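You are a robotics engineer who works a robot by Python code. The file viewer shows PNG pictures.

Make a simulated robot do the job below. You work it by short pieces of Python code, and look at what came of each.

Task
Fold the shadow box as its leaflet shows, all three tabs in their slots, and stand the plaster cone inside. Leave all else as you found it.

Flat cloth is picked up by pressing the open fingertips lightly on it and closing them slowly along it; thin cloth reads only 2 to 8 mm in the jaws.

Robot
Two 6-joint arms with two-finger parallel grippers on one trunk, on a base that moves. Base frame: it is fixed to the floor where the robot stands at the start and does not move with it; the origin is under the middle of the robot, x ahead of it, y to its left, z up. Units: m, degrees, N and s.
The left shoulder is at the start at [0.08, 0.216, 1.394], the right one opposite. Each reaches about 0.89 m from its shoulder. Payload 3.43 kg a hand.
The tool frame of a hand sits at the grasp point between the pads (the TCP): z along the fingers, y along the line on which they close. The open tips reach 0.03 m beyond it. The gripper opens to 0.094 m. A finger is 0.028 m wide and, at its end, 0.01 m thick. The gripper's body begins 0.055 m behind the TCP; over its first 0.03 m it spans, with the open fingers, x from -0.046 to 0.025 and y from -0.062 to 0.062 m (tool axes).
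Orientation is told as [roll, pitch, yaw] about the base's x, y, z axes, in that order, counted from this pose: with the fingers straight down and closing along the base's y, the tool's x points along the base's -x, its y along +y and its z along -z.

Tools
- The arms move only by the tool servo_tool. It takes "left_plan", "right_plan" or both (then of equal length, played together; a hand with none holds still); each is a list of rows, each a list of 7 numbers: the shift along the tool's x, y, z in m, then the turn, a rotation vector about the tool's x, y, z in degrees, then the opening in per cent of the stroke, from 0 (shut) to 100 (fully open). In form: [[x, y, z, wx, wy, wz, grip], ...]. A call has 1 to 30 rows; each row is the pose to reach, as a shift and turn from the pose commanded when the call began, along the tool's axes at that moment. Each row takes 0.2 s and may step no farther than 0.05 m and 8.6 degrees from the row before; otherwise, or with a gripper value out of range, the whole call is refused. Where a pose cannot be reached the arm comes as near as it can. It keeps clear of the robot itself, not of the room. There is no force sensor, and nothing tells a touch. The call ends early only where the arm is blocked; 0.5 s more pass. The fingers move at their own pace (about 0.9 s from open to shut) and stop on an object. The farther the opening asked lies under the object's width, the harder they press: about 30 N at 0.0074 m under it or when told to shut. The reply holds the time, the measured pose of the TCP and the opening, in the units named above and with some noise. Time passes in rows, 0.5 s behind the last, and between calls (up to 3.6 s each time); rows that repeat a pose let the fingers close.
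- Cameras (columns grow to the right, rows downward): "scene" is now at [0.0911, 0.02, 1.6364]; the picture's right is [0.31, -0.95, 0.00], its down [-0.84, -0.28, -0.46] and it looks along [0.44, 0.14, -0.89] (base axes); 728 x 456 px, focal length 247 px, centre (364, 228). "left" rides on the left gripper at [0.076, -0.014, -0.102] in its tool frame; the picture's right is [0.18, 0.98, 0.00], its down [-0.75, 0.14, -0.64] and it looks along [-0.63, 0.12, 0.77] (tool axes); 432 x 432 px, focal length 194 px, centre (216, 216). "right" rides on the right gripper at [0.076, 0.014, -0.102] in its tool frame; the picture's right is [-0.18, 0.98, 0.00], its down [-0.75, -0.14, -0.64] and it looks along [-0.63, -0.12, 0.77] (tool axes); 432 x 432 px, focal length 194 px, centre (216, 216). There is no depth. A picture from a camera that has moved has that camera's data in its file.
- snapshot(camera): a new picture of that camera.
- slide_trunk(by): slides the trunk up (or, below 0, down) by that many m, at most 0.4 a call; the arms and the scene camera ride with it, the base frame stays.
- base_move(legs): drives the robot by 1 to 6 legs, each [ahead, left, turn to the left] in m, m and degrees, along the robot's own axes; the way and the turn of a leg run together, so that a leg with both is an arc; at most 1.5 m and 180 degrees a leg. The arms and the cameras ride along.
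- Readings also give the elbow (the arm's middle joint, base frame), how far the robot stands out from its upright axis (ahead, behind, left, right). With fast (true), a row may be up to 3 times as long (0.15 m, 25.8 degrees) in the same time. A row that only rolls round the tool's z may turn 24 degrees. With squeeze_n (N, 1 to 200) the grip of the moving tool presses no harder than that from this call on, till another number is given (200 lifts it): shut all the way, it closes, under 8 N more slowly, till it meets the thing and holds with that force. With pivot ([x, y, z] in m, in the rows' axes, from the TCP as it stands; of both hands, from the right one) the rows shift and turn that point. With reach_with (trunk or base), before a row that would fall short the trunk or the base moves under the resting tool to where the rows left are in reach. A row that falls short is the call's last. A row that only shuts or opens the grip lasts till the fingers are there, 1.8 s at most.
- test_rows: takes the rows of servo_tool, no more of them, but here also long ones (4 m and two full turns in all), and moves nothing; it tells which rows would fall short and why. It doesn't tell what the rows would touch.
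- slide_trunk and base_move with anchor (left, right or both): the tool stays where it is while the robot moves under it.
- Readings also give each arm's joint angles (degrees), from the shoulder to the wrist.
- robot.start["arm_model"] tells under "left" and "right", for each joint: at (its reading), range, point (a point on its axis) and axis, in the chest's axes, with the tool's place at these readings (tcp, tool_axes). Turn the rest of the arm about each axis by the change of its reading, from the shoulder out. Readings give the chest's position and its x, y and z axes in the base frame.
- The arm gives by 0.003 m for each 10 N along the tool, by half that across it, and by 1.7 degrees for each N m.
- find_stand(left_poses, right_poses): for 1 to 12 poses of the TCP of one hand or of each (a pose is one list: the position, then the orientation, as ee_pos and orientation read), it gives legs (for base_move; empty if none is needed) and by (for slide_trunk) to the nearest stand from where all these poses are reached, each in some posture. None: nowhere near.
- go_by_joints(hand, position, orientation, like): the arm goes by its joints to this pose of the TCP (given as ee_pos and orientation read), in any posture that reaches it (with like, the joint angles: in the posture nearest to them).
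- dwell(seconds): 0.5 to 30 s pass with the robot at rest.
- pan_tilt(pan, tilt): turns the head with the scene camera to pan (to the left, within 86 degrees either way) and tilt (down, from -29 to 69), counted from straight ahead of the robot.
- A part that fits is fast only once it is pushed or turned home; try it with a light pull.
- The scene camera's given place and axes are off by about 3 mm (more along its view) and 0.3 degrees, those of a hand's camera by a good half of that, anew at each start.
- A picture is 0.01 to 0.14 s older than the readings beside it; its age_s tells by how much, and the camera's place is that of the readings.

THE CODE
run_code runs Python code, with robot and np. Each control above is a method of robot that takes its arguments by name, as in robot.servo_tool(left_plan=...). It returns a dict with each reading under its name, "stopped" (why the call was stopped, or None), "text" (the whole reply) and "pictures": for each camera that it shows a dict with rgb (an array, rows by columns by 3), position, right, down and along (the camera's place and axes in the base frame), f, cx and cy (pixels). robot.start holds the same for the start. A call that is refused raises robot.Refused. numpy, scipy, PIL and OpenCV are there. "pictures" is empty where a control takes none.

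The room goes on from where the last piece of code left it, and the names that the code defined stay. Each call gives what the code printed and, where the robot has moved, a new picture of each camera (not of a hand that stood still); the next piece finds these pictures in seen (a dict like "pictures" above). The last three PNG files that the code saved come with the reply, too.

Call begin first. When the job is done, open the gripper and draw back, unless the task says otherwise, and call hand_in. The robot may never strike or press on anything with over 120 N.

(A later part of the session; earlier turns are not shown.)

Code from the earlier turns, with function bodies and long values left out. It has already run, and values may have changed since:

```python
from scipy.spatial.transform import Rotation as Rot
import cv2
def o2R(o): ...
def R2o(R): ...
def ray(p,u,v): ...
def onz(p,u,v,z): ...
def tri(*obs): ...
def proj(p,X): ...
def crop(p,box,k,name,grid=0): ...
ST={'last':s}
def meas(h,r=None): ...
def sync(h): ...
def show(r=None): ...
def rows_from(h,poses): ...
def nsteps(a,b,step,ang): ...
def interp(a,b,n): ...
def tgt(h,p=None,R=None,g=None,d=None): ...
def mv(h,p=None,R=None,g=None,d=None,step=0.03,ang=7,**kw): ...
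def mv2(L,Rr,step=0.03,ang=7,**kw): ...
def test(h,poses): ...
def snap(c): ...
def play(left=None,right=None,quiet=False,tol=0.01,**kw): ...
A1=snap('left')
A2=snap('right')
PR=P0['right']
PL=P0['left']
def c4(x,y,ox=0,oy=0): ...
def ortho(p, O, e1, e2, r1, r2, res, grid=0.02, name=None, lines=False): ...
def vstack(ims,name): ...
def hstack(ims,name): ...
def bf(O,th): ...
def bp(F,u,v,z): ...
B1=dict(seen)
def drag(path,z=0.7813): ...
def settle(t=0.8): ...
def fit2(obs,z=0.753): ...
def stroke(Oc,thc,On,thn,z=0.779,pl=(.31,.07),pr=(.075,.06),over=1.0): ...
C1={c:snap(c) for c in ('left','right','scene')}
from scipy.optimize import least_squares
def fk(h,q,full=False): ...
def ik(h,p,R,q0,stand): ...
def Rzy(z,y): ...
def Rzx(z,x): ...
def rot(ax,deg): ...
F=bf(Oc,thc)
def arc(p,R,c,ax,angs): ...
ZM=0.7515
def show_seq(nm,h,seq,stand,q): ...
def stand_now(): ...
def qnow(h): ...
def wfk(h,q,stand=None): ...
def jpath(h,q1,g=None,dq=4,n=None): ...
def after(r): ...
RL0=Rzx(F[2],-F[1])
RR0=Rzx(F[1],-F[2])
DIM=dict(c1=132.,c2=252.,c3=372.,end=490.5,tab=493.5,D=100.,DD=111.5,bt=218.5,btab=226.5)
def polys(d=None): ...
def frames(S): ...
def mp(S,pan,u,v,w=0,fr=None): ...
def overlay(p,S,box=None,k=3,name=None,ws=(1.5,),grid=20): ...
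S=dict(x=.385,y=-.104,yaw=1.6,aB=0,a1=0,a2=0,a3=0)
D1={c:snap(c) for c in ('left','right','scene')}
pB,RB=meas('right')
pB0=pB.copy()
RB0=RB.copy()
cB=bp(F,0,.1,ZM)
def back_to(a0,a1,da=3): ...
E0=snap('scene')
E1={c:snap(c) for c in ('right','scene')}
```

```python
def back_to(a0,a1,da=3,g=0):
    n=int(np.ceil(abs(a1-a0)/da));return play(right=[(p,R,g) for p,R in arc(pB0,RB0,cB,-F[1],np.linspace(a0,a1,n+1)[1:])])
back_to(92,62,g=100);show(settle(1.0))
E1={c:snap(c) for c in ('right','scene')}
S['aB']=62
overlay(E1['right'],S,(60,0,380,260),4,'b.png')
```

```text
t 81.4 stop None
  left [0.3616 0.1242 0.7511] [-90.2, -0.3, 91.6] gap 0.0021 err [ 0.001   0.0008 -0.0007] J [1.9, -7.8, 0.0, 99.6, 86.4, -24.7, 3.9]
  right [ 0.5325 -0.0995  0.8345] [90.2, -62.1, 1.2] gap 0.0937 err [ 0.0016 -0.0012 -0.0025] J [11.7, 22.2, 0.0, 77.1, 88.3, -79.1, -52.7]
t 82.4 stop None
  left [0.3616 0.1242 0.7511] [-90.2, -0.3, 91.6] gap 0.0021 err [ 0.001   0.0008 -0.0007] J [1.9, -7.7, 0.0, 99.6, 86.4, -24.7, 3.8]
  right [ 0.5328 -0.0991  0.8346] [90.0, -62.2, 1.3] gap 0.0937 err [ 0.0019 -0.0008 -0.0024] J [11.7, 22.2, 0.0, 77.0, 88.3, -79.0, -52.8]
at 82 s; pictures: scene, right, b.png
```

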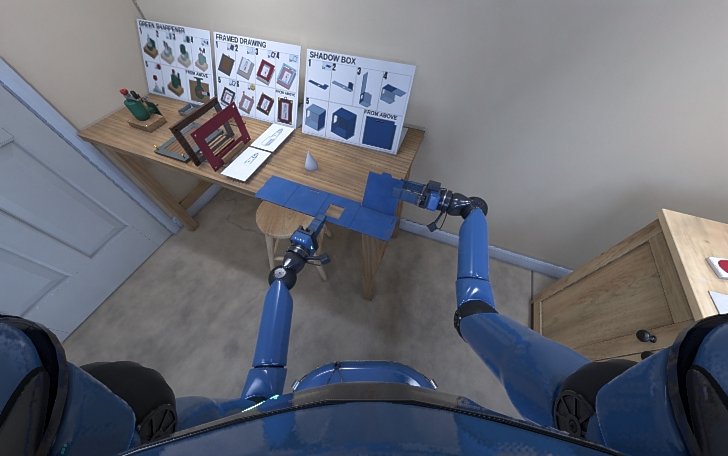

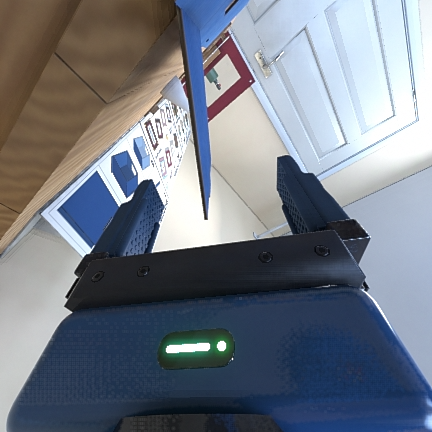

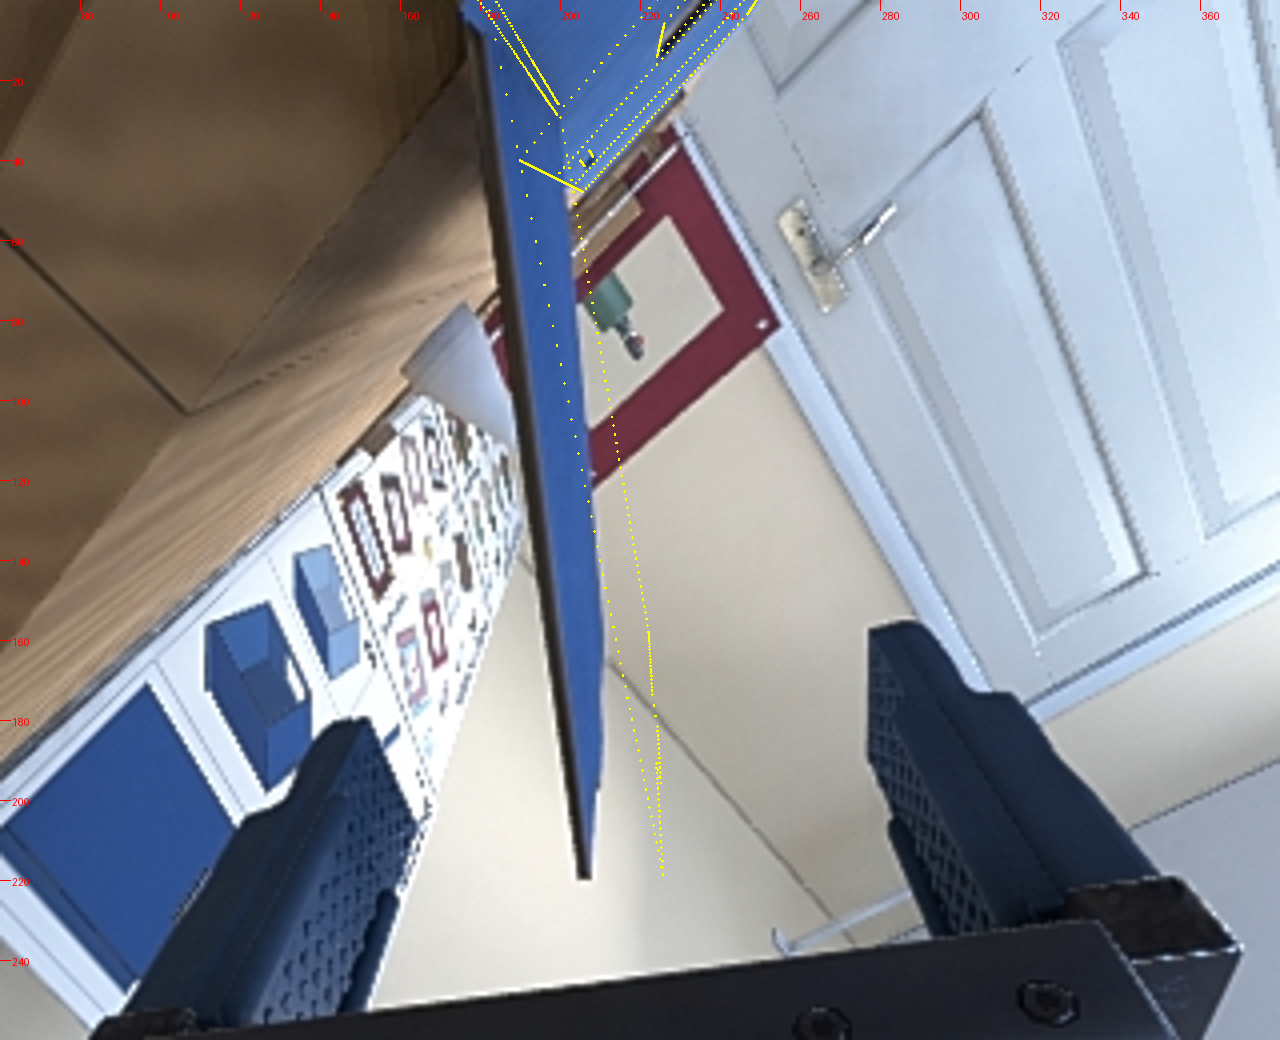

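```python
from matplotlib.path import Path as MPath
from scipy.ndimage import map_coordinates, gaussian_filter
def inpoly(P,poly):
    poly=np.array(poly,float);x,y=P[:,0],P[:,1];ins=np.zeros(len(P),bool)
    for a,b in zip(poly,np.roll(poly,-1,0)):
        if a[1]==b[1]:continue
        ins^=((a[1]>y)!=(b[1]>y))&(x<(b[0]-a[0])*(y-a[1])/(b[1]-a[1])+a[0])
    return ins
def inpanel(pan,P,PP):
    m=inpoly(P,PP[pan][0])
    for h in PP[pan][1:]: m&=~inpoly(P,h)
    return m
CAL={'left':np.zeros(6),'right':np.zeros(6),'scene':np.zeros(6)}
def calp(p,c,cal=None):
    k=(CAL[c] if cal is None else cal);M=np.c_[p['right'],p['down'],p['along']];u_,_,vt=np.linalg.svd(M);M=u_@vt
    M2=M@Rot.from_rotvec(np.radians(k[3:])).as_matrix()
    q=dict(p);q['position']=p['position']+M@k[:3]/1000;q['right'],q['down'],q['along']=M2.T;return q
def hits(S,o,D,skip=None):
    fr=frames(S);PP=polys();best=np.full(len(D),np.inf)
    for pan in PP:
        if pan==skip: continue
        O_,M=fr[pan];ol=M.T@(o-O_)*1000;dl=D@M
        for w in (-1.5,1.5):
            t=(w-ol[2])/np.where(abs(dl[:,2])<1e-9,1e-9,dl[:,2]);P=ol[:2]+t[:,None]*dl[:,:2]
            m=(t>0)&inpanel(pan,P,PP);best=np.where(m,np.minimum(best,t/1000),best)
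    return best
CAMT={'left':(np.array([.076,-.014,-.102]),np.array([[.1848,.9828,0],[-.7528,.142,-.6428],[-.6318,.1182,.7661]])),'right':(np.array([.076,.014,-.102]),np.array([[-.1848,.9828,0],[-.7528,-.142,-.6428],[-.6318,-.1182,.7661]]))}
def gmask(c,gap):
    m=np.zeros((432,432),np.uint8)
    if c=='scene': return np.zeros((456,728),np.uint8)
    o,A=CAMT[c]
    def box(x,y,z):
        X=np.array([[a,b,d] for a in x for b in y for d in z])-o;X=X@A.T;uv=216+194.1*X[:,:2]/X[:,2:]
        cv2.fillConvexPoly(m,cv2.convexHull(uv.astype(np.int32)),1)
    for sg in (-1,1):
        box((-.014,.014),(sg*gap/2,sg*(gap/2+.012)),(0,.031));box((-.016,.016),(sg*gap/2,sg*(gap/2+.02)),(-.056,.012))
    box((-.046,.026),(-.07,.07),(-.075,-.05));m[290:]=1
    return cv2.dilate(m,np.ones((5,5),np.uint8))
def blue(p):
    if 'bl' not in p:
        a=cv2.GaussianBlur(p['rgb'].astype('f'),(0,0),0.6);p['bl']=a
    return p['bl']
def find_edges(p,c,gap,S,rng=5,pans='FBWRE',sp=4.):
    q=calp(p,c);fr=frames(S);PP=polys();out=[];gm=gmask(c,gap);A=blue(p);H,W=A.shape[:2]
    for pan in pans:
        O_,M=fr[pan];ol=M.T@(q['position']-O_)*1000
        if abs(ol[2])<4: continue
        w=1.5*np.sign(ol[2]);pts=[];nr=[];tg=[]
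        for poly in PP[pan]:
            for a,b in zip(poly,poly[1:]+poly[:1]):
                a=np.array(a,float);b=np.array(b,float);L=np.linalg.norm(b-a)
                if L<7: continue
                t=(b-a)/L;n=np.array([t[1],-t[0]]);mid=(a+b)/2
                if inpanel(pan,(mid+n*.5)[None],PP)[0]: n=-n
                if any(inpanel(o_,(mid+n*.7)[None],PP)[0] for o_ in PP): continue
                for d in np.arange(2.5,L-2,sp): pts.append(np.r_[a+t*d,w]);nr.append(np.r_[n,0]);tg.append(np.r_[t,0])
        pts,nr,tg=map(np.array,(pts,nr,tg));X=O_+pts@M.T/1000
        ok=(X-q['position'])@q['along']>0.03
        uv=proj(q,X);t2=proj(q,X+tg@M.T*1e-4)-uv;n2=proj(q,X+nr@M.T*1e-4)-uv
        N=np.c_[t2[:,1],-t2[:,0]];N/=np.linalg.norm(N,axis=1)[:,None];N*=np.sign((N*n2).sum(1))[:,None]
        D=X-q['position'];dist=np.linalg.norm(D,axis=1);ok&=hits(S,q['position'],D/dist[:,None],pan)>dist
        for off in (2.5,):
            u2=uv+N*off;D2=q['along']+np.outer((u2[:,0]-q['cx'])/q['f'],q['right'])+np.outer((u2[:,1]-q['cy'])/q['f'],q['down'])
            ok&=~np.isfinite(hits(S,q['position'],D2/np.linalg.norm(D2,axis=1)[:,None],pan))
        ok&=(uv[:,0]>3)&(uv[:,0]<W-3)&(uv[:,1]>3)&(uv[:,1]<H-3)
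        ss=np.arange(-rng-2,rng+2.01,0.25)
        for i in np.where(ok)[0]:
            if gm[int(uv[i,1]),int(uv[i,0])]: continue
            P=uv[i]+ss[:,None]*N[i]-0.5;col=np.stack([map_coordinates(A[...,k],[P[:,1],P[:,0]],order=1,mode='nearest') for k in range(3)],1)
            b=col[:,2]-col[:,0]*1.25;sat=(col[:,2]-col[:,0])/(col[:,2]+col[:,0]+8)
            g=b[:-4]-b[4:];sm=ss[2:-2];g=g*(abs(sm)<=rng)
            j=int(np.argmax(g*(1-0.25*abs(sm)/rng)))
            if g[j]<6 or j<4 or j>len(g)-5: continue
            if sat[max(0,j+2-6)]<0.27 or sat[min(len(ss)-1,j+2+6)]>sat[max(0,j+2-6)]-0.12: continue
            wv=np.clip(g[j-3:j+4],0,None)**2;s_=(sm[j-3:j+4]*wv).sum()/wv.sum()
            out.append((pan,pts[i],uv[i]+s_*N[i],N[i]))
    return out
def eres(E,q,S):
    fr=frames(S);r=[]
    for pan in 'FBWRE':
        e=[x for x in E if x[0]==pan]
        if not e: continue
        X=fr[pan][0]+np.array([x[1] for x in e])@fr[pan][1].T/1000
        r.append(((proj(q,X)-np.array([x[2] for x in e]))*np.array([x[3] for x in e])).sum(1))
    return np.concatenate(r) if r else np.zeros(0)
SC=dict(x=.001,y=.001,z=.001)
def fit(views,S,keys,rngs=(8,4,2.5),pans='FBWRE',prior=5.,verbose=True):
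    S=dict(S);S.setdefault('z',ZM);S.setdefault('tv',0);S.setdefault('tu',0);S00=dict(S)
    for rg in rngs:
        Es=[find_edges(p,c,gap,S,rg if c!='scene' else min(rg,3),pans) for p,c,gap in views]
        def mk(x):
            T=dict(S)
            for k,v in zip(keys,x):T[k]=S00[k]+v*SC.get(k,1)
            return T
        def f(x): T=mk(x);return np.concatenate([eres(E,calp(p,c),T)*(0.3 if c=='scene' else 1) for E,(p,c,gap) in zip(Es,views)]+[x/prior])
        r=least_squares(f,np.array([(S[k]-S00[k])/SC.get(k,1) for k in keys]),loss='soft_l1',f_scale=0.5);S=mk(r.x)
    if verbose: print({k:round(float(S[k]),4 if k in SC else 2) for k in keys},[(''.join(pn+str(sum(e[0]==pn for e in E)) for pn in pans),round(float(np.median(abs(eres(E,calp(p,c),S)))),2) if E else None) for E,(p,c,g) in zip(Es,views)])
    return S
Sa=dict(x=.500,y=-.0475,yaw=22.9,aB=0,a1=0,a2=0,a3=0);Sb=dict(x=.385,y=-.104,yaw=1.6,aB=0,a1=0,a2=0,a3=0)
Va=[(PR,'right',.094),(PL,'left',.094),(A1,'left',.094),(A2,'right',.094),(B1['left'],'left',0),(B1['right'],'right',0)]
Vb=[(C1['left'],'left',0),(C1['right'],'right',0),(D1['left'],'left',.028),(D1['right'],'right',.028)]
for v in Va: fit([v],Sa,['x','y','yaw'])
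for v in Vb: fit([v],Sb,['x','y','yaw'])
```

```text
{'x': 0.5003, 'y': -0.0494, 'yaw': 23.15} [('F74B43W106R9E0', 0.07)]
{'x': 0.4985, 'y': -0.0483, 'yaw': 23.15} [('F0B56W54R49E36', 0.06)]
{'x': 0.497, 'y': -0.0491, 'yaw': 22.9} [('F0B0W3R48E52', 0.07)]
{'x': 0.5026, 'y': -0.0481, 'yaw': 23.27} [('F62B52W54R0E0', 0.35)]
{'x': 0.4974, 'y': -0.0511, 'yaw': 23.13} [('F0B0W79R38E53', 0.27)]
{'x': 0.5018, 'y': -0.0474, 'yaw': 23.21} [('F75B0W36R0E0', 0.13)]
{'x': 0.3829, 'y': -0.1061, 'yaw': 1.73} [('F0B13W104R35E81', 0.48)]
{'x': 0.3864, 'y': -0.1057, 'yaw': 1.83} [('F75B14W106R9E0', 0.76)]
{'x': 0.3816, 'y': -0.1069, 'yaw': 7.04} [('F0B5W75R27E0', 0.35)]
{'x': 0.3901, 'y': -0.0966, 'yaw': 2.26} [('F0B71W28R1E13', 0.09)]
at 82 s; pictures: none, as the robot has not moved
```

```python
def edge_id(pan,pt):
    best=None
    for k,poly in enumerate(polys()[pan]):
        for j,(a,b) in enumerate(zip(poly,poly[1:]+poly[:1])):
            a=np.array(a,float);b=np.array(b,float);L=np.linalg.norm(b-a);t=(b-a)/L;d=pt[:2]-a
            if 0<d@t<L and abs(d[0]*t[1]-d[1]*t[0])<1e-6:
                if abs(t[0])>.99: return ('v',pan if (k or pan=='B') else '*',a[1]),np.array([0,1,0.])
                if abs(t[1])>.99: return ('u',pan,a[0]),np.array([1,0,0.])
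                return None,None
Sa.update(x=.4995,y=-.049,yaw=23.1);Sb.update(x=.3845,y=-.106,yaw=1.75)
for it,rg in enumerate((6,4,3)):
    data=[];ids={}
    for k,(Vs,S_) in enumerate(((Va,Sa),(Vb,Sb))):
        for p,c,gap in Vs:
            E=[];I=[];Nn=[]
            for e in find_edges(p,c,gap,S_,rg):
                i,n=edge_id(e[0],e[1])
                if i is None: continue
                E.append(e);I.append(ids.setdefault(i,len(ids)));Nn.append(n)
            data.append((k,p,c,np.array([e[1] for e in E]),np.array([e[2] for e in E]),np.array([e[3] for e in E]),np.array(I),np.array(Nn)))
    ne=len(ids);nv=len(data)
    def f(x):
        r=[];eo=x[19:19+ne];vo=x[19+ne:].reshape(nv,6)
        for j,(k,p,c,P_,uv,N,I,Nn) in enumerate(data):
            S_=dict(Sa,x=x[3*k]/1000,y=x[3*k+1]/1000,yaw=x[3*k+2],z=ZM+x[6]/1000);o,M=frames(S_)['F']
            q=calp(p,c,(x[7:13] if c=='left' else x[13:19])+vo[j])
            r.append(((proj(q,o+(P_+Nn*eo[I][:,None])@M.T/1000)-uv)*N).sum(1))
        sg=np.array([1.7,1.7,2.5,.17,.17,.17])
        pe=np.array([10. if i in(('v','*',0.),('u','F',0.)) else .1 for i in ids])
        return np.concatenate(r+[x[7:13]/sg,x[13:19]/sg,[x[6]/.3],eo*pe,(vo/np.array([.3,.3,.3,.08,.08,.08])).ravel()])
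    x0=np.r_[Sa['x']*1000,Sa['y']*1000,Sa['yaw'],Sb['x']*1000,Sb['y']*1000,Sb['yaw'],0,CAL['left'],CAL['right'],np.zeros(ne+6*nv)]
    r=least_squares(f,x0,loss='soft_l1',f_scale=1.0,max_nfev=30);x=r.x
    Sa.update(x=x[0]/1000,y=x[1]/1000,yaw=x[2]);Sb.update(x=x[3]/1000,y=x[4]/1000,yaw=x[5]);CAL['left']=x[7:13].copy();CAL['right']=x[13:19].copy()
    print(x[:19].round(2),np.median(abs(r.fun)))
for i,j in sorted(ids.items()): print(i[0],i[1],i[2],round(i[2]+x[19+j],1))
print(x[19+ne:].reshape(nv,6).round(2))
```

```text
[ 496.36  -50.92   23.17  380.63 -105.91    1.75   -0.07   -0.35   -1.37   -1.09    0.16    0.01   -0.08   -1.78   -3.3    -5.47    0.02   -0.02    0.03] 0.1773934737401886
[ 497.06  -50.73   23.12  381.61 -106.22    1.7    -0.02   -1.07   -0.85   -0.02    0.08    0.02   -0.03   -1.62   -2.61   -5.12    0.01   -0.07    0.07] 0.15926609384488785
[ 497.72  -50.53   23.11  382.37 -106.3     1.69   -0.03   -1.32   -0.3     0.45    0.08    0.02   -0.02   -1.57   -2.22   -4.65   -0.02   -0.07    0.08] 0.1559908626647551
u B 15.5 14.7
u B 130.0 129.5
u E 490.5 490.5
u E 493.5 493.5
u F 0.0 0.0
u F 9.75 10.2
u F 14.25 14.3
u W 178.0 177.4
u W 231.0 229.8
v * 0.0 -0.0
v * 111.5 112.1
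v B 218.5 218.5
v B 226.5 227.3
v R 97.75 97.7
v R 102.25 102.2
v W 19.0 20.1
v W 69.0 69.5
[[-0.06  0.33  0.07 -0.22 -0.03 -0.01]
 [-0.16  0.09 -0.04 -0.01 -0.14 -0.04]
 [ 0.11 -0.19 -0.07  0.06  0.04 -0.01]
 [-0.06 -0.22  0.04  0.04 -0.04  0.02]
 [ 0.1   0.45  0.16 -0.09  0.08  0.  ]
 [ 0.11 -0.48  0.11  0.04  0.03  0.01]
 [ 0.07 -0.03  0.05  0.01 -0.    0.01]
 [ 0.15  0.47 -0.11 -0.09  0.04  0.  ]
 [-0.18 -0.17 -0.07  0.03 -0.01  0.04]
 [-0.18 -0.09 -0.17  0.09 -0.01 -0.01]]
at 82 s; pictures: none, as the robot has not moved
```

```python
w=np.ones(len(f(x)));nprior=13+ne+6*nv
for it in range(4):
    r=least_squares(lambda x:f(x)*w,x,method='lm');x=r.x
    res=f(x);w=1/np.sqrt(1+(res/0.5)**2);w[-nprior:]=1
print(x[:19].round(2),np.median(abs(res)))
for i,j in sorted(ids.items()): print(i[0],i[1],i[2],round(i[2]+x[19+j],1),end=' | ')
CAL['left']=x[7:13].copy();CAL['right']=x[13:19].copy();Sb.update(x=x[3]/1000,y=x[4]/1000,yaw=x[5])
S=dict(Sb,aB=55)
S=fit([(E1['right'],'right',.094)],S,['aB'],rngs=(12,6,3),pans='B',prior=50)
overlay(calp(E1['right'],'right'),S,(60,0,380,260),4,'b.png')
```

```text
[ 498.87  -50.16   23.09  383.46 -106.25    1.64   -0.08   -1.59    0.62    1.27    0.02    0.     -0.     -1.47   -1.41   -3.87   -0.07   -0.05    0.13] 0.15242957128721013
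u B 15.5 14.7 | u B 130.0 129.6 | u E 490.5 490.6 | u E 493.5 493.5 | u F 0.0 0.0 | u F 9.75 10.2 | u F 14.25 14.3 | u W 178.0 177.4 | u W 231.0 229.9 | v * 0.0 -0.0 | v * 111.5 112.2 | v B 218.5 218.7 | v B 226.5 227.5 | v R 97.75 97.8 | v R 102.25 102.4 | v W 19.0 20.1 | v W 69.0 69.5 | {'aB': 53.49} [('B71', 0.62)]
at 82 s; pictures: b.png
```

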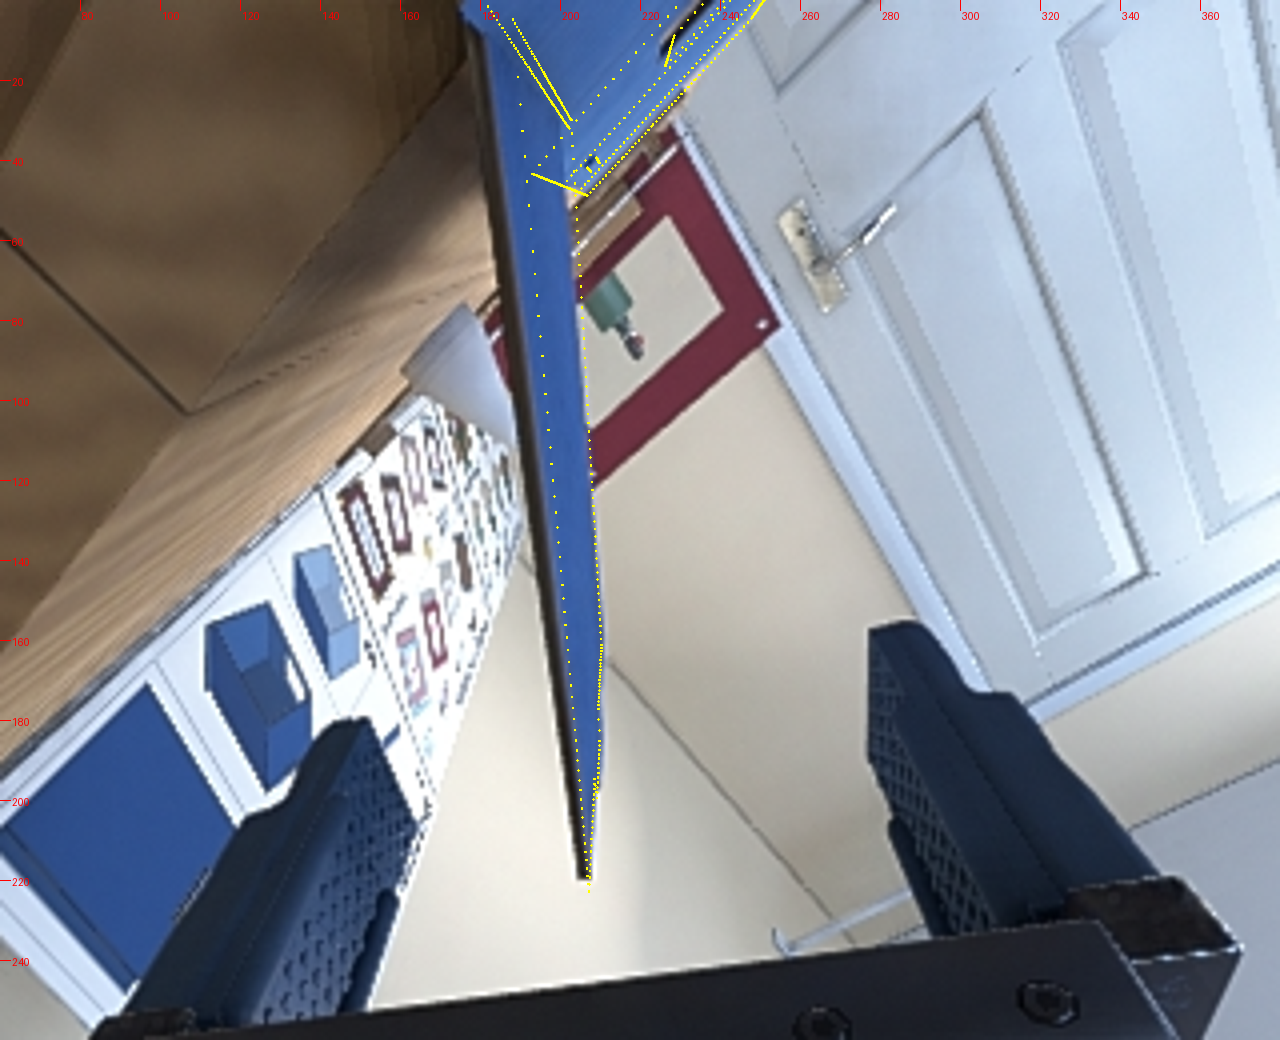

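```python
DIM.update(DD=112.,btab=227.5)
mv('right',d=-0.06*F[1],step=0.02)
RV=rot(-F[1],90)@RR0
mv('right',bp(F,-.06,.08,0.875),RV);show(settle())
p=snap('right');G1=p
S=fit([(p,'right',.094)],S,['x','y','yaw','aB','tv','a1'],rngs=(8,6,3,2),prior=10)
overlay(calp(p,'right'),S,(100,0,420,240),4,'b.png')
```

```text
t 83.5 stop None
  left [0.3616 0.1243 0.7511] [-90.2, -0.3, 91.6] gap 0.0021 err [ 0.001   0.0009 -0.0007] J [1.9, -7.7, 0.0, 99.6, 86.4, -24.7, 3.8]
  right [ 0.5349 -0.1581  0.8372] [90.2, -62.2, 1.2] gap 0.0937 err [0.0023 0.0002 0.0002] J [18.7, 20.9, 0.0, 79.2, 89.4, -86.0, -52.0]
t 85.0 stop None
  left [0.3614 0.1242 0.7512] [-90.2, -0.3, 91.6] gap 0.0021 err [ 0.0008  0.0008 -0.0006] J [1.9, -7.7, 0.0, 99.6, 86.4, -24.7, 3.9]
  right [ 0.4691 -0.1604  0.8749] [-25.1, -89.9, 116.6] gap 0.0937 err [ 0.0025  0.0013 -0.0001] J [18.2, 11.5, 0.0, 99.8, 88.2, -85.6, -68.7]
t 85.8 stop None
  left [0.3616 0.1242 0.7511] [-90.2, -0.3, 91.6] gap 0.0021 err [ 0.001   0.0008 -0.0007] J [1.9, -7.8, 0.0, 99.6, 86.4, -24.7, 3.8]
  right [ 0.4696 -0.1604  0.8748] [49.8, -89.9, 41.7] gap 0.0937 err [ 0.003   0.0013 -0.0002] J [18.2, 11.6, 0.0, 99.7, 88.3, -85.7, -68.6]
{'x': 0.3884, 'y': -0.1048, 'yaw': 2.1, 'aB': 55.0, 'tv': -0.63, 'a1': 0.69} [('F0B75W43R38E79', 0.06)]
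at 86 s; pictures: scene, right, b.png
```

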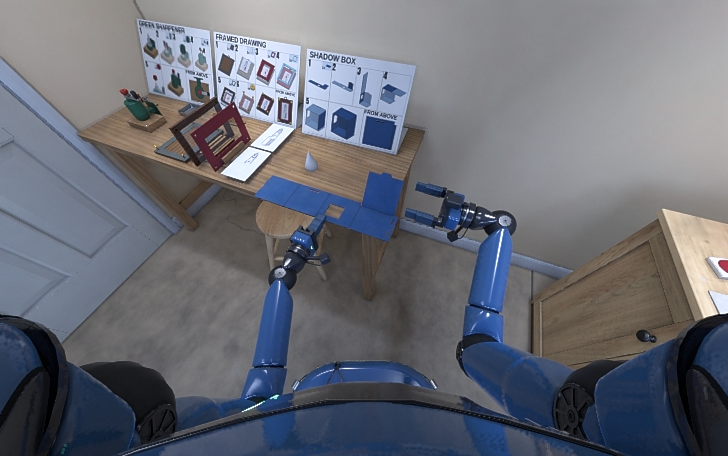

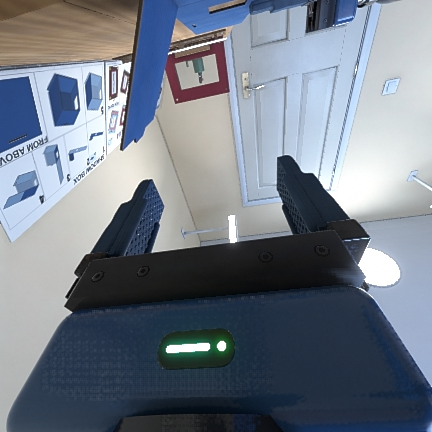

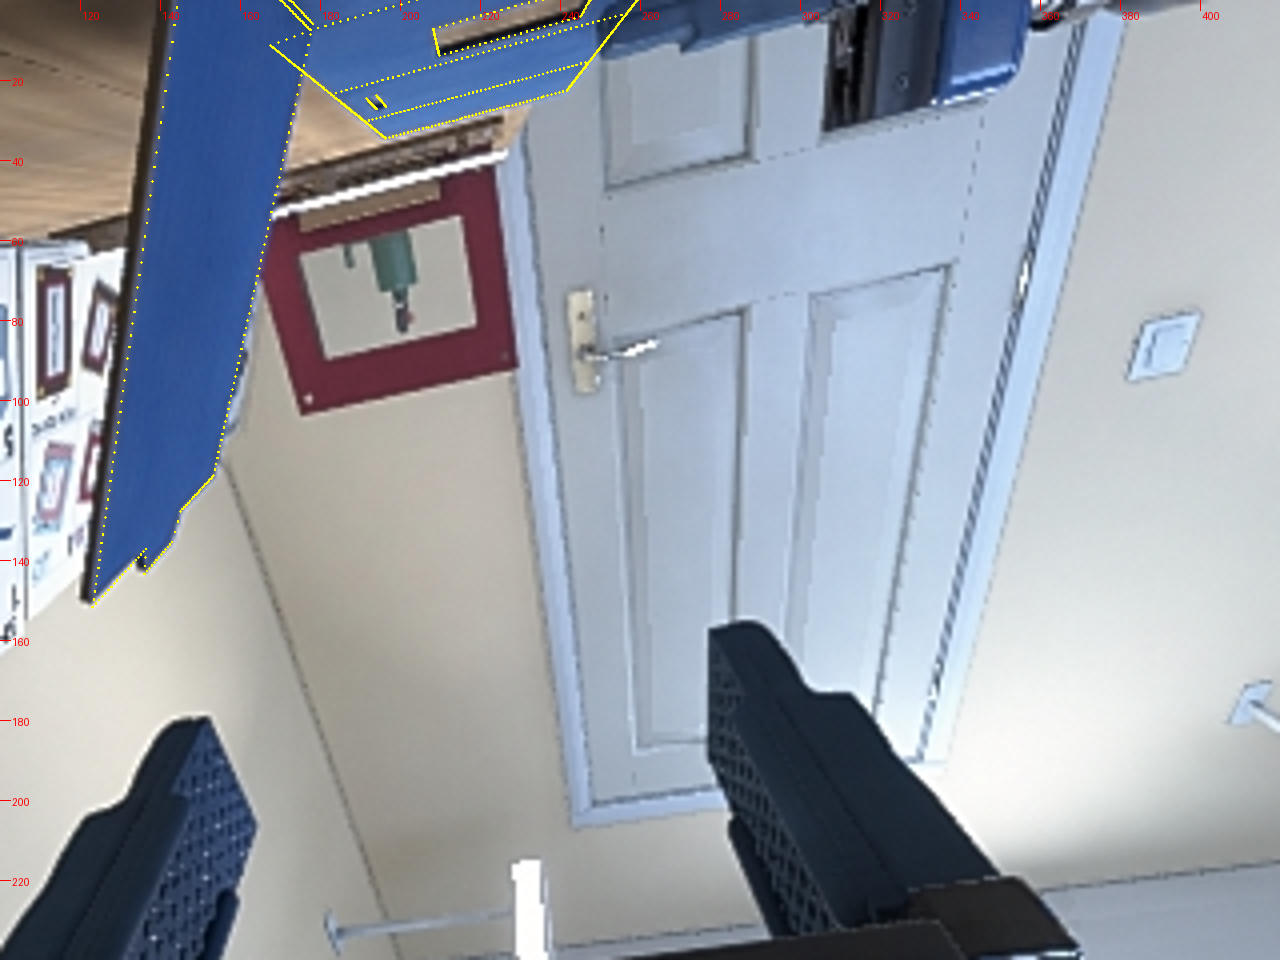

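```python
def flap_pose(S,a,u=1.,v=195.):
    T=dict(S,aB=a,tv=0,tu=0);o,M=frames(T)['B'];return mp(T,'B',u,v),Rzx(M[:,0],-M[:,1])
def flap_arc(S,a0,a1,g=0,da=3,u=1.,**kw):
    n=max(1,int(np.ceil(abs(a1-a0)/da)));return play(right=[flap_pose(S,a,u)+(g,) for a in np.linspace(a0,a1,n+1)[1:]],**kw)
S['y']=-.1058
mv('right',*flap_pose(S,55,-50),g=40)
mv('right',*flap_pose(S,55),step=0.012)
mv('right',g=0)
flap_arc(S,55,1.0)
H0=snap('scene')
mv('right',g=100)
mv('right',*flap_pose(S,25),step=0.01);show(settle())
p=snap('right')
overlay(calp(p,'right'),dict(S,aB=25),(100,0,420,240),4,'b.png')
```

```text
t 87.4 stop None
  left [0.3616 0.1242 0.7511] [-90.2, -0.3, 91.6] gap 0.0021 err [ 0.001   0.0008 -0.0007] J [1.9, -7.8, 0.0, 99.6, 86.5, -24.7, 3.8]
  right [ 0.549  -0.1501  0.8272] [90.3, -54.9, 1.6] gap 0.0578 err [ 0.0044  0.     -0.0021] J [17.9, 23.6, 0.0, 73.6, 89.6, -85.4, -47.7]
t 89.3 stop None
  left [0.3616 0.1242 0.7511] [-90.2, -0.3, 91.6] gap 0.0021 err [ 0.001   0.0008 -0.0007] J [1.9, -7.7, 0.0, 99.6, 86.4, -24.7, 3.9]
  right [ 0.5444 -0.099   0.8276] [90.3, -54.7, 1.7] gap 0.0376 err [ 0.0017  0.0001 -0.0017] J [12.2, 24.7, 0.0, 71.8, 89.0, -79.9, -48.2]
t 91.0 stop None
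  left [0.3619 0.1241 0.7516] [-90.3, 0.1, 91.8] gap 0.0021 err [ 0.0013  0.0007 -0.0002] J [1.6, -7.7, 0.0, 99.6, 86.4, -24.1, 4.1]
  right [ 0.544  -0.0995  0.8282] [90.5, -54.4, 2.0] gap 0.0019 err [ 0.0013 -0.0004 -0.0011] J [12.2, 24.7, 0.0, 71.9, 89.1, -80.2, -47.8]
t 94.9 stop None
  left [0.3624 0.1237 0.7521] [-90.2, -0.2, 91.7] gap 0.0021 err [0.0018 0.0003 0.0003] J [1.7, -7.7, 0.0, 99.5, 86.4, -24.3, 4.0]
  right [ 0.5833 -0.0978  0.753 ] [90.1, -0.6, 2.2] gap 0.0023 err [ 0.0001 -0.0001 -0.0002] J [12.9, 37.3, 0.0, 36.5, 92.7, -81.3, -17.0]
t 96.2 stop None
  left [0.3608 0.1244 0.7512] [-90.1, 0.0, 91.6] gap 0.0021 err [ 0.0002  0.001  -0.0006] J [1.9, -7.8, 0.0, 99.6, 86.4, -24.7, 3.9]
  right [ 0.5849 -0.0994  0.7506] [89.9, -0.9, 1.9] gap 0.0938 err [ 0.0017 -0.0017 -0.0026] J [13.1, 37.2, 0.0, 36.6, 92.6, -81.0, -17.4]
t 97.4 stop None
  left [0.3608 0.1243 0.7513] [-90.1, -0.1, 91.6] gap 0.0021 err [ 0.0002  0.0009 -0.0005] J [1.9, -7.7, 0.0, 99.6, 86.4, -24.7, 3.9]
  right [ 0.5751 -0.0992  0.7899] [89.8, -25.2, 1.8] gap 0.0938 err [ 0.0008 -0.0012 -0.0017] J [12.9, 31.3, 0.0, 54.2, 90.6, -80.3, -29.7]
t 98.2 stop None
  left [0.3609 0.1243 0.7513] [-90.1, 0.0, 91.6] gap 0.0021 err [ 0.0003  0.0009 -0.0005] J [1.9, -7.7, 0.0, 99.6, 86.4, -24.7, 3.9]
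  right [ 0.5754 -0.0992  0.79  ] [89.9, -25.0, 1.8] gap 0.0938 err [ 0.0011 -0.0012 -0.0016] J [12.9, 31.4, 0.0, 54.0, 90.7, -80.3, -29.7]
at 98 s; pictures: scene, right, b.png
```

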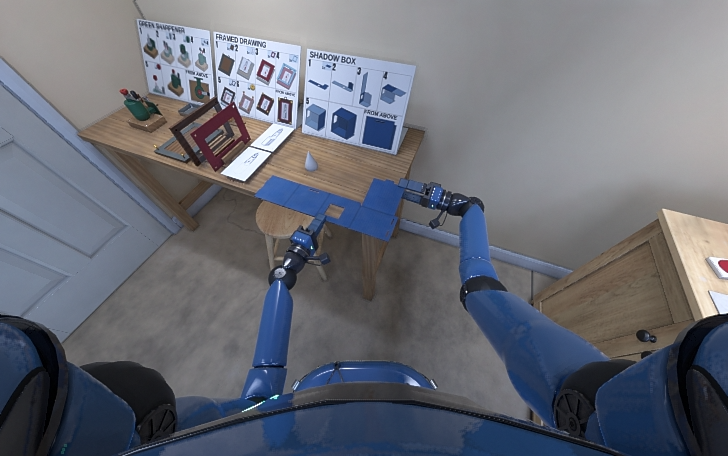

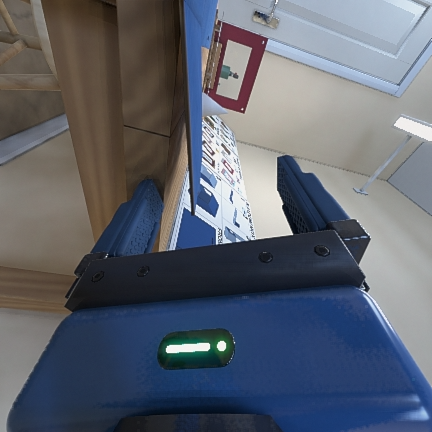

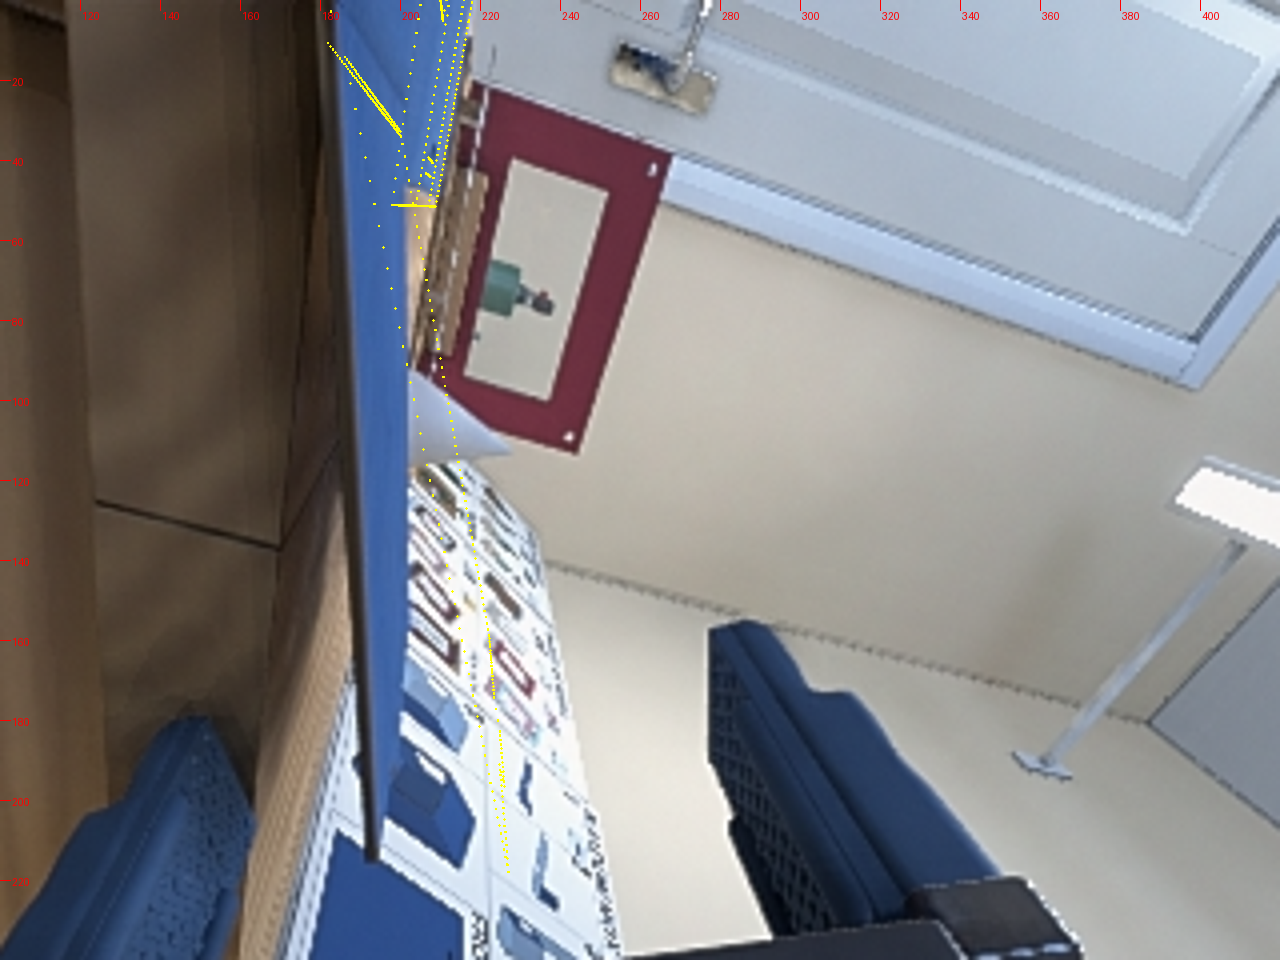

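```python
def scan(views,S,key,vals,pans):
    sc=[]
    for v in vals:
        T=dict(S);T[key]=v;t=0
        for p,c,gap in views:
            E=find_edges(p,c,gap,T,3,pans,sp=6)
            if E: t+=np.exp(-(eres(E,calp(p,c),T)/2)**2).sum()
        sc.append(t)
    T=dict(S);T[key]=float(vals[int(np.argmax(sc))]);return T
def meas_flap(S,lo,hi):
    settle(1.0);p=snap('right');v=[(p,'right',ST['last']['right_finger_gap'])]
    T=scan(v,S,'aB',np.arange(lo,hi,1.0),'B');T=fit(v,T,['aB','x','yaw'],rngs=(4,3,2),prior=3)
    return T,p
S.update(tv=0,a1=0)
S,p=meas_flap(S,0,30)
ims=[]
for amax in (110,130):
    mv('right',*flap_pose(S,S['aB']),g=50,step=0.012,quiet=True);mv('right',g=0,quiet=True)
    flap_arc(S,S['aB'],amax,da=4);flap_arc(S,amax,amax-20,da=4,quiet=True);mv('right',g=100,quiet=True);flap_arc(S,amax-20,amax-40,g=100,da=4,quiet=True)
    S,p=meas_flap(S,amax-65,amax-15);ims.append(overlay(calp(p,'right'),S,(120,0,320,240),4))
hstack(ims,'a.png')
```

```text
{'aB': 11.45, 'x': 0.3862, 'yaw': 2.59} [('F0B64W18R24E14', 0.23)]
t 108.3 stop None
  left [0.3599 0.1243 0.7531] [-90.2, 0.0, 91.8] gap 0.0021 err [-0.0007  0.0009  0.0013] J [1.6, -7.8, 0.0, 99.7, 86.4, -24.1, 4.1]
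  right [ 0.4543 -0.1017  0.8434] [-91.8, -70.5, -175.7] gap 0.0027 err [0.0007 0.0001 0.0026] J [10.0, 10.6, 0.0, 94.7, 87.5, -78.5, -94.1]
{'aB': 70.04, 'x': 0.3867, 'yaw': 2.06} [('F0B70W4R4E59', 0.41)]
t 121.5 stop None
  left [0.3597 0.1244 0.7521] [-90.3, 0.1, 91.7] gap 0.0021 err [-0.0009  0.001   0.0003] J [1.8, -7.7, 0.0, 99.6, 86.3, -24.5, 4.0]
  right [ 0.4276 -0.1035  0.8257] [-90.3, -50.4, -177.6] gap 0.0022 err [ 0.002  -0.0001  0.0014] J [9.2, 5.7, 0.0, 98.0, 87.0, -77.4, -115.6]
{'aB': 85.84, 'x': 0.3876, 'yaw': 2.1} [('F0B73W0R17E62', 0.7)]
at 127 s; pictures: scene, right, a.png
```

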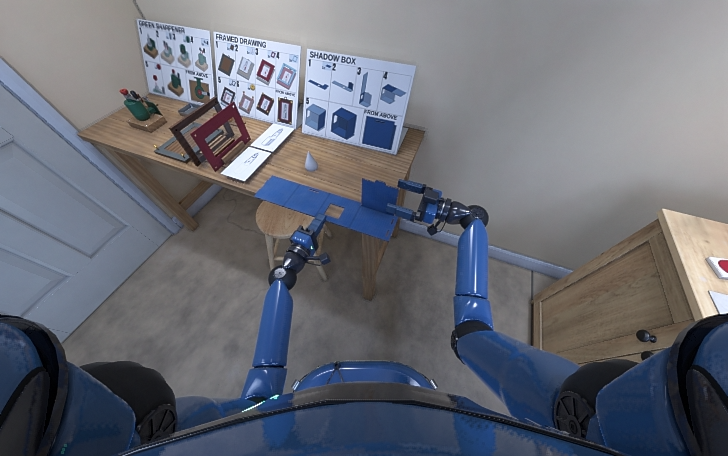

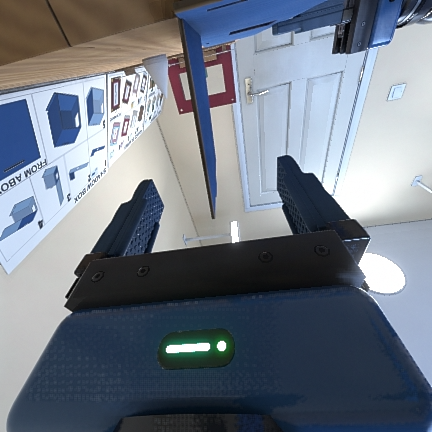

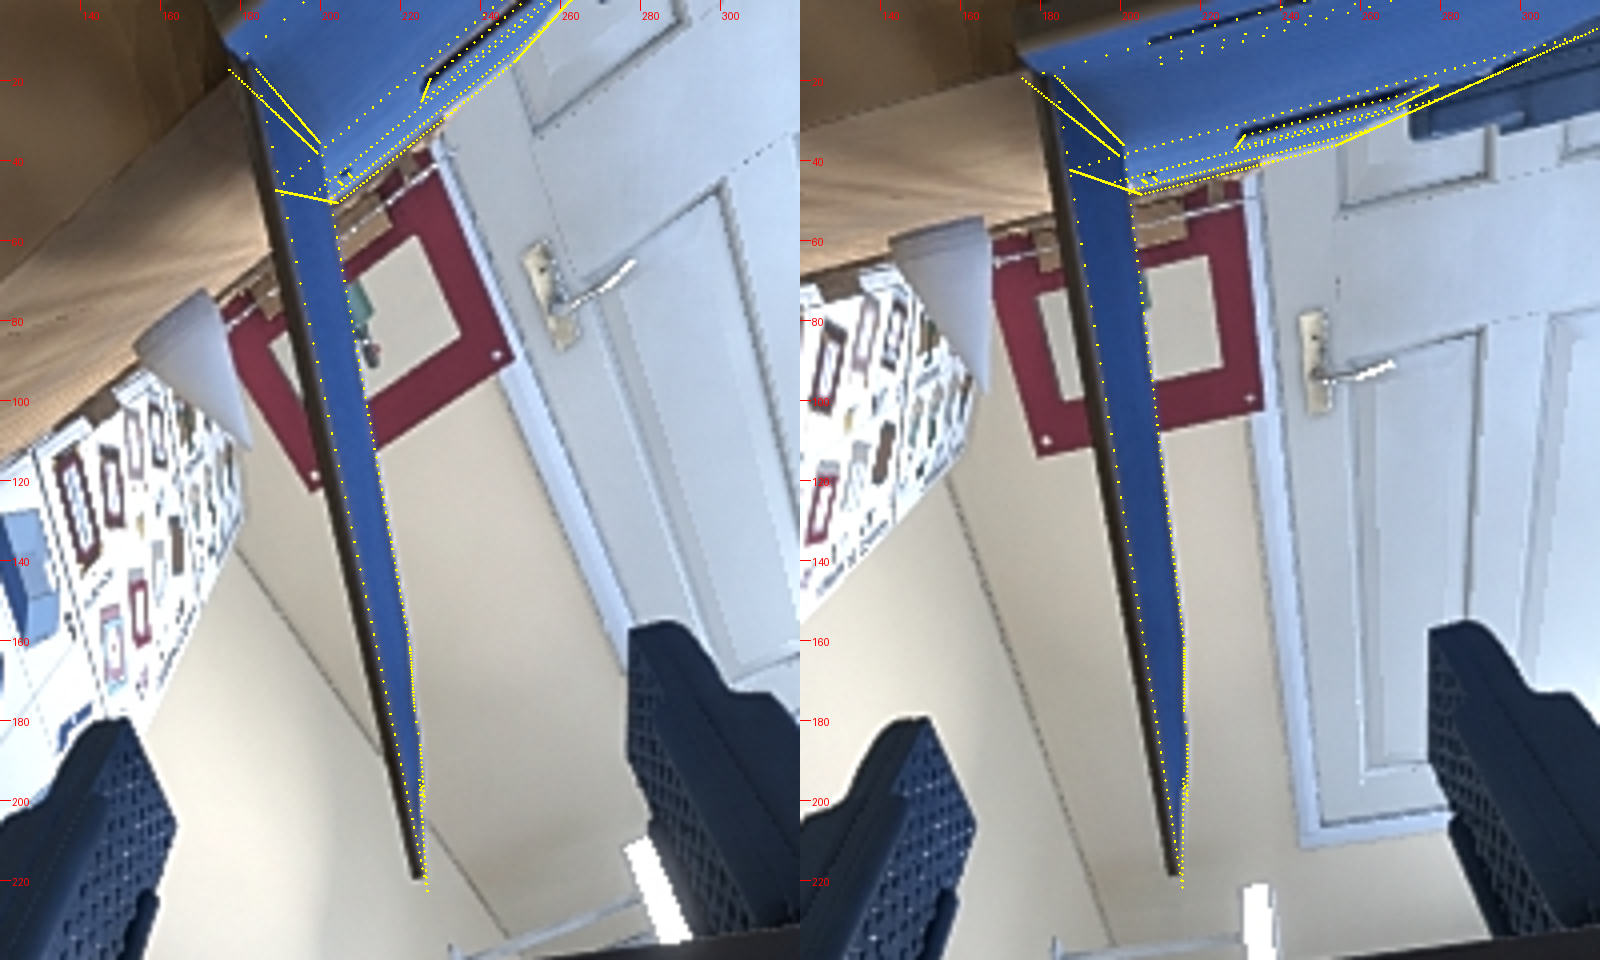

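```python
Sa.update(x=x[0]/1000,y=x[1]/1000,yaw=x[2])
def prof(p,c,S_,axis,r,other):
    q=calp(p,c);o,M=frames(S_)['F'];a=np.arange(r[0],r[1],.1);b=np.arange(*other,1.)
    Aa,Bb=np.meshgrid(a,b);P=np.stack([Aa,Bb,Aa*0+1.5] if axis=='u' else [Bb,Aa,Aa*0+1.5],-1)
    uv=proj(q,o+P@M.T/1000)-.5
    if uv.min()<0 or uv.max()>431: return None
    v=map_coordinates(p['rgb'][...,2].astype('f'),[uv[...,1],uv[...,0]],order=3).mean(0);v=v-np.polyval(np.polyfit(a,v,1),a);return round(a[np.argmin(v)],1),round(float(v.min()),1)
for S_,Vs in ((Sa,Va),(Sb,Vb[:2])):
    for p,c,g in Vs:
        S1=fit([(p,c,g)],S_,['x','y','yaw'],rngs=(2.5,),verbose=False)
        print(c,[prof(p,c,S1,'u',(k-7,k+7),(30,70)) for k in (132,252,372)],prof(p,c,S1,'v',(93,107),(25,55)))
S1=fit([(A2,'right',.094)],Sa,['x','y','yaw'],rngs=(2.5,));o,M=frames(S1)['F']
ortho(calp(A2,'right'),o+[0,0,.0015],-M[:,0],M[:,1],(-.15,.01),(0,.12),.00013,.01,'a.png')
```

```text
right [(np.float64(132.7), -10.1), (np.float64(252.5), -12.2), None] (np.float64(99.6), -11.0)
left [None, (np.float64(252.7), -8.7), None] None
left [None, None, (np.float64(372.6), -9.1)] None
right [(np.float64(132.4), -11.5), None, None] (np.float64(100.3), -13.4)
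left [None, (np.float64(252.7), -10.5), (np.float64(372.2), -11.2)] None
right [(np.float64(132.4), -12.7), None, None] (np.float64(100.6), -1.0)
left [None, (np.float64(252.0), -9.0), (np.float64(372.2), -9.4)] None
right [(np.float64(131.9), -9.4), None, None] (np.float64(99.3), -3.9)
{'x': 0.4993, 'y': -0.05, 'yaw': 23.02} [('F61B53W54R0E0', 0.21)]
at 127 s; pictures: a.png
```

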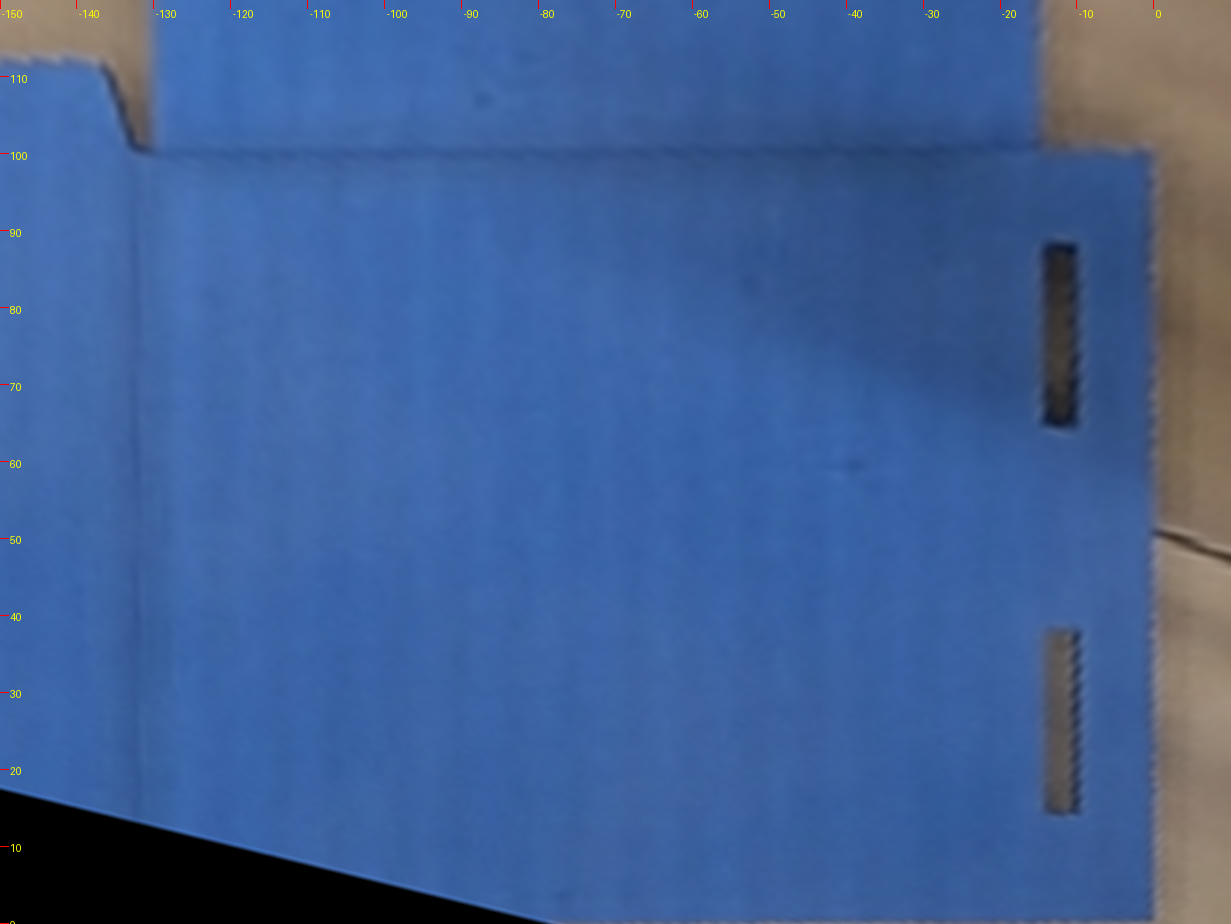

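```python
DIM.update(c1=132.2,c2=252.3,c3=372.3)
S['yaw']=2.0;S['x']=.3878
S,p=meas_flap(S,80,92)
for amin in (70,55,35):
    a0=S['aB']
    mv('right',*flap_pose(S,a0),g=50,step=0.012,quiet=True);mv('right',g=0,quiet=True)
    flap_arc(S,a0,amin,da=4,quiet=True);flap_arc(S,amin,amin+8,da=4,quiet=True);mv('right',g=100,quiet=True);flap_arc(S,amin+8,amin+16,g=100,da=4,quiet=True)
    print(amin);S,p=meas_flap(S,amin,amin+40)
overlay(calp(p,'right'),S,(120,0,320,240),4,'a.png')
```

```text
{'aB': 85.86, 'x': 0.3876, 'yaw': 2.08} [('F0B73W0R17E59', 0.73)]
70
{'aB': 77.47, 'x': 0.3885, 'yaw': 2.63} [('F3B76W5R21E81', 0.07)]
55
{'aB': 70.9, 'x': 0.3904, 'yaw': 2.82} [('F0B73W6R4E64', 0.81)]
35
{'aB': 50.05, 'x': 0.3913, 'yaw': 3.17} [('F0B70W1R9E30', 0.18)]
at 156 s; pictures: scene, right, a.png
```

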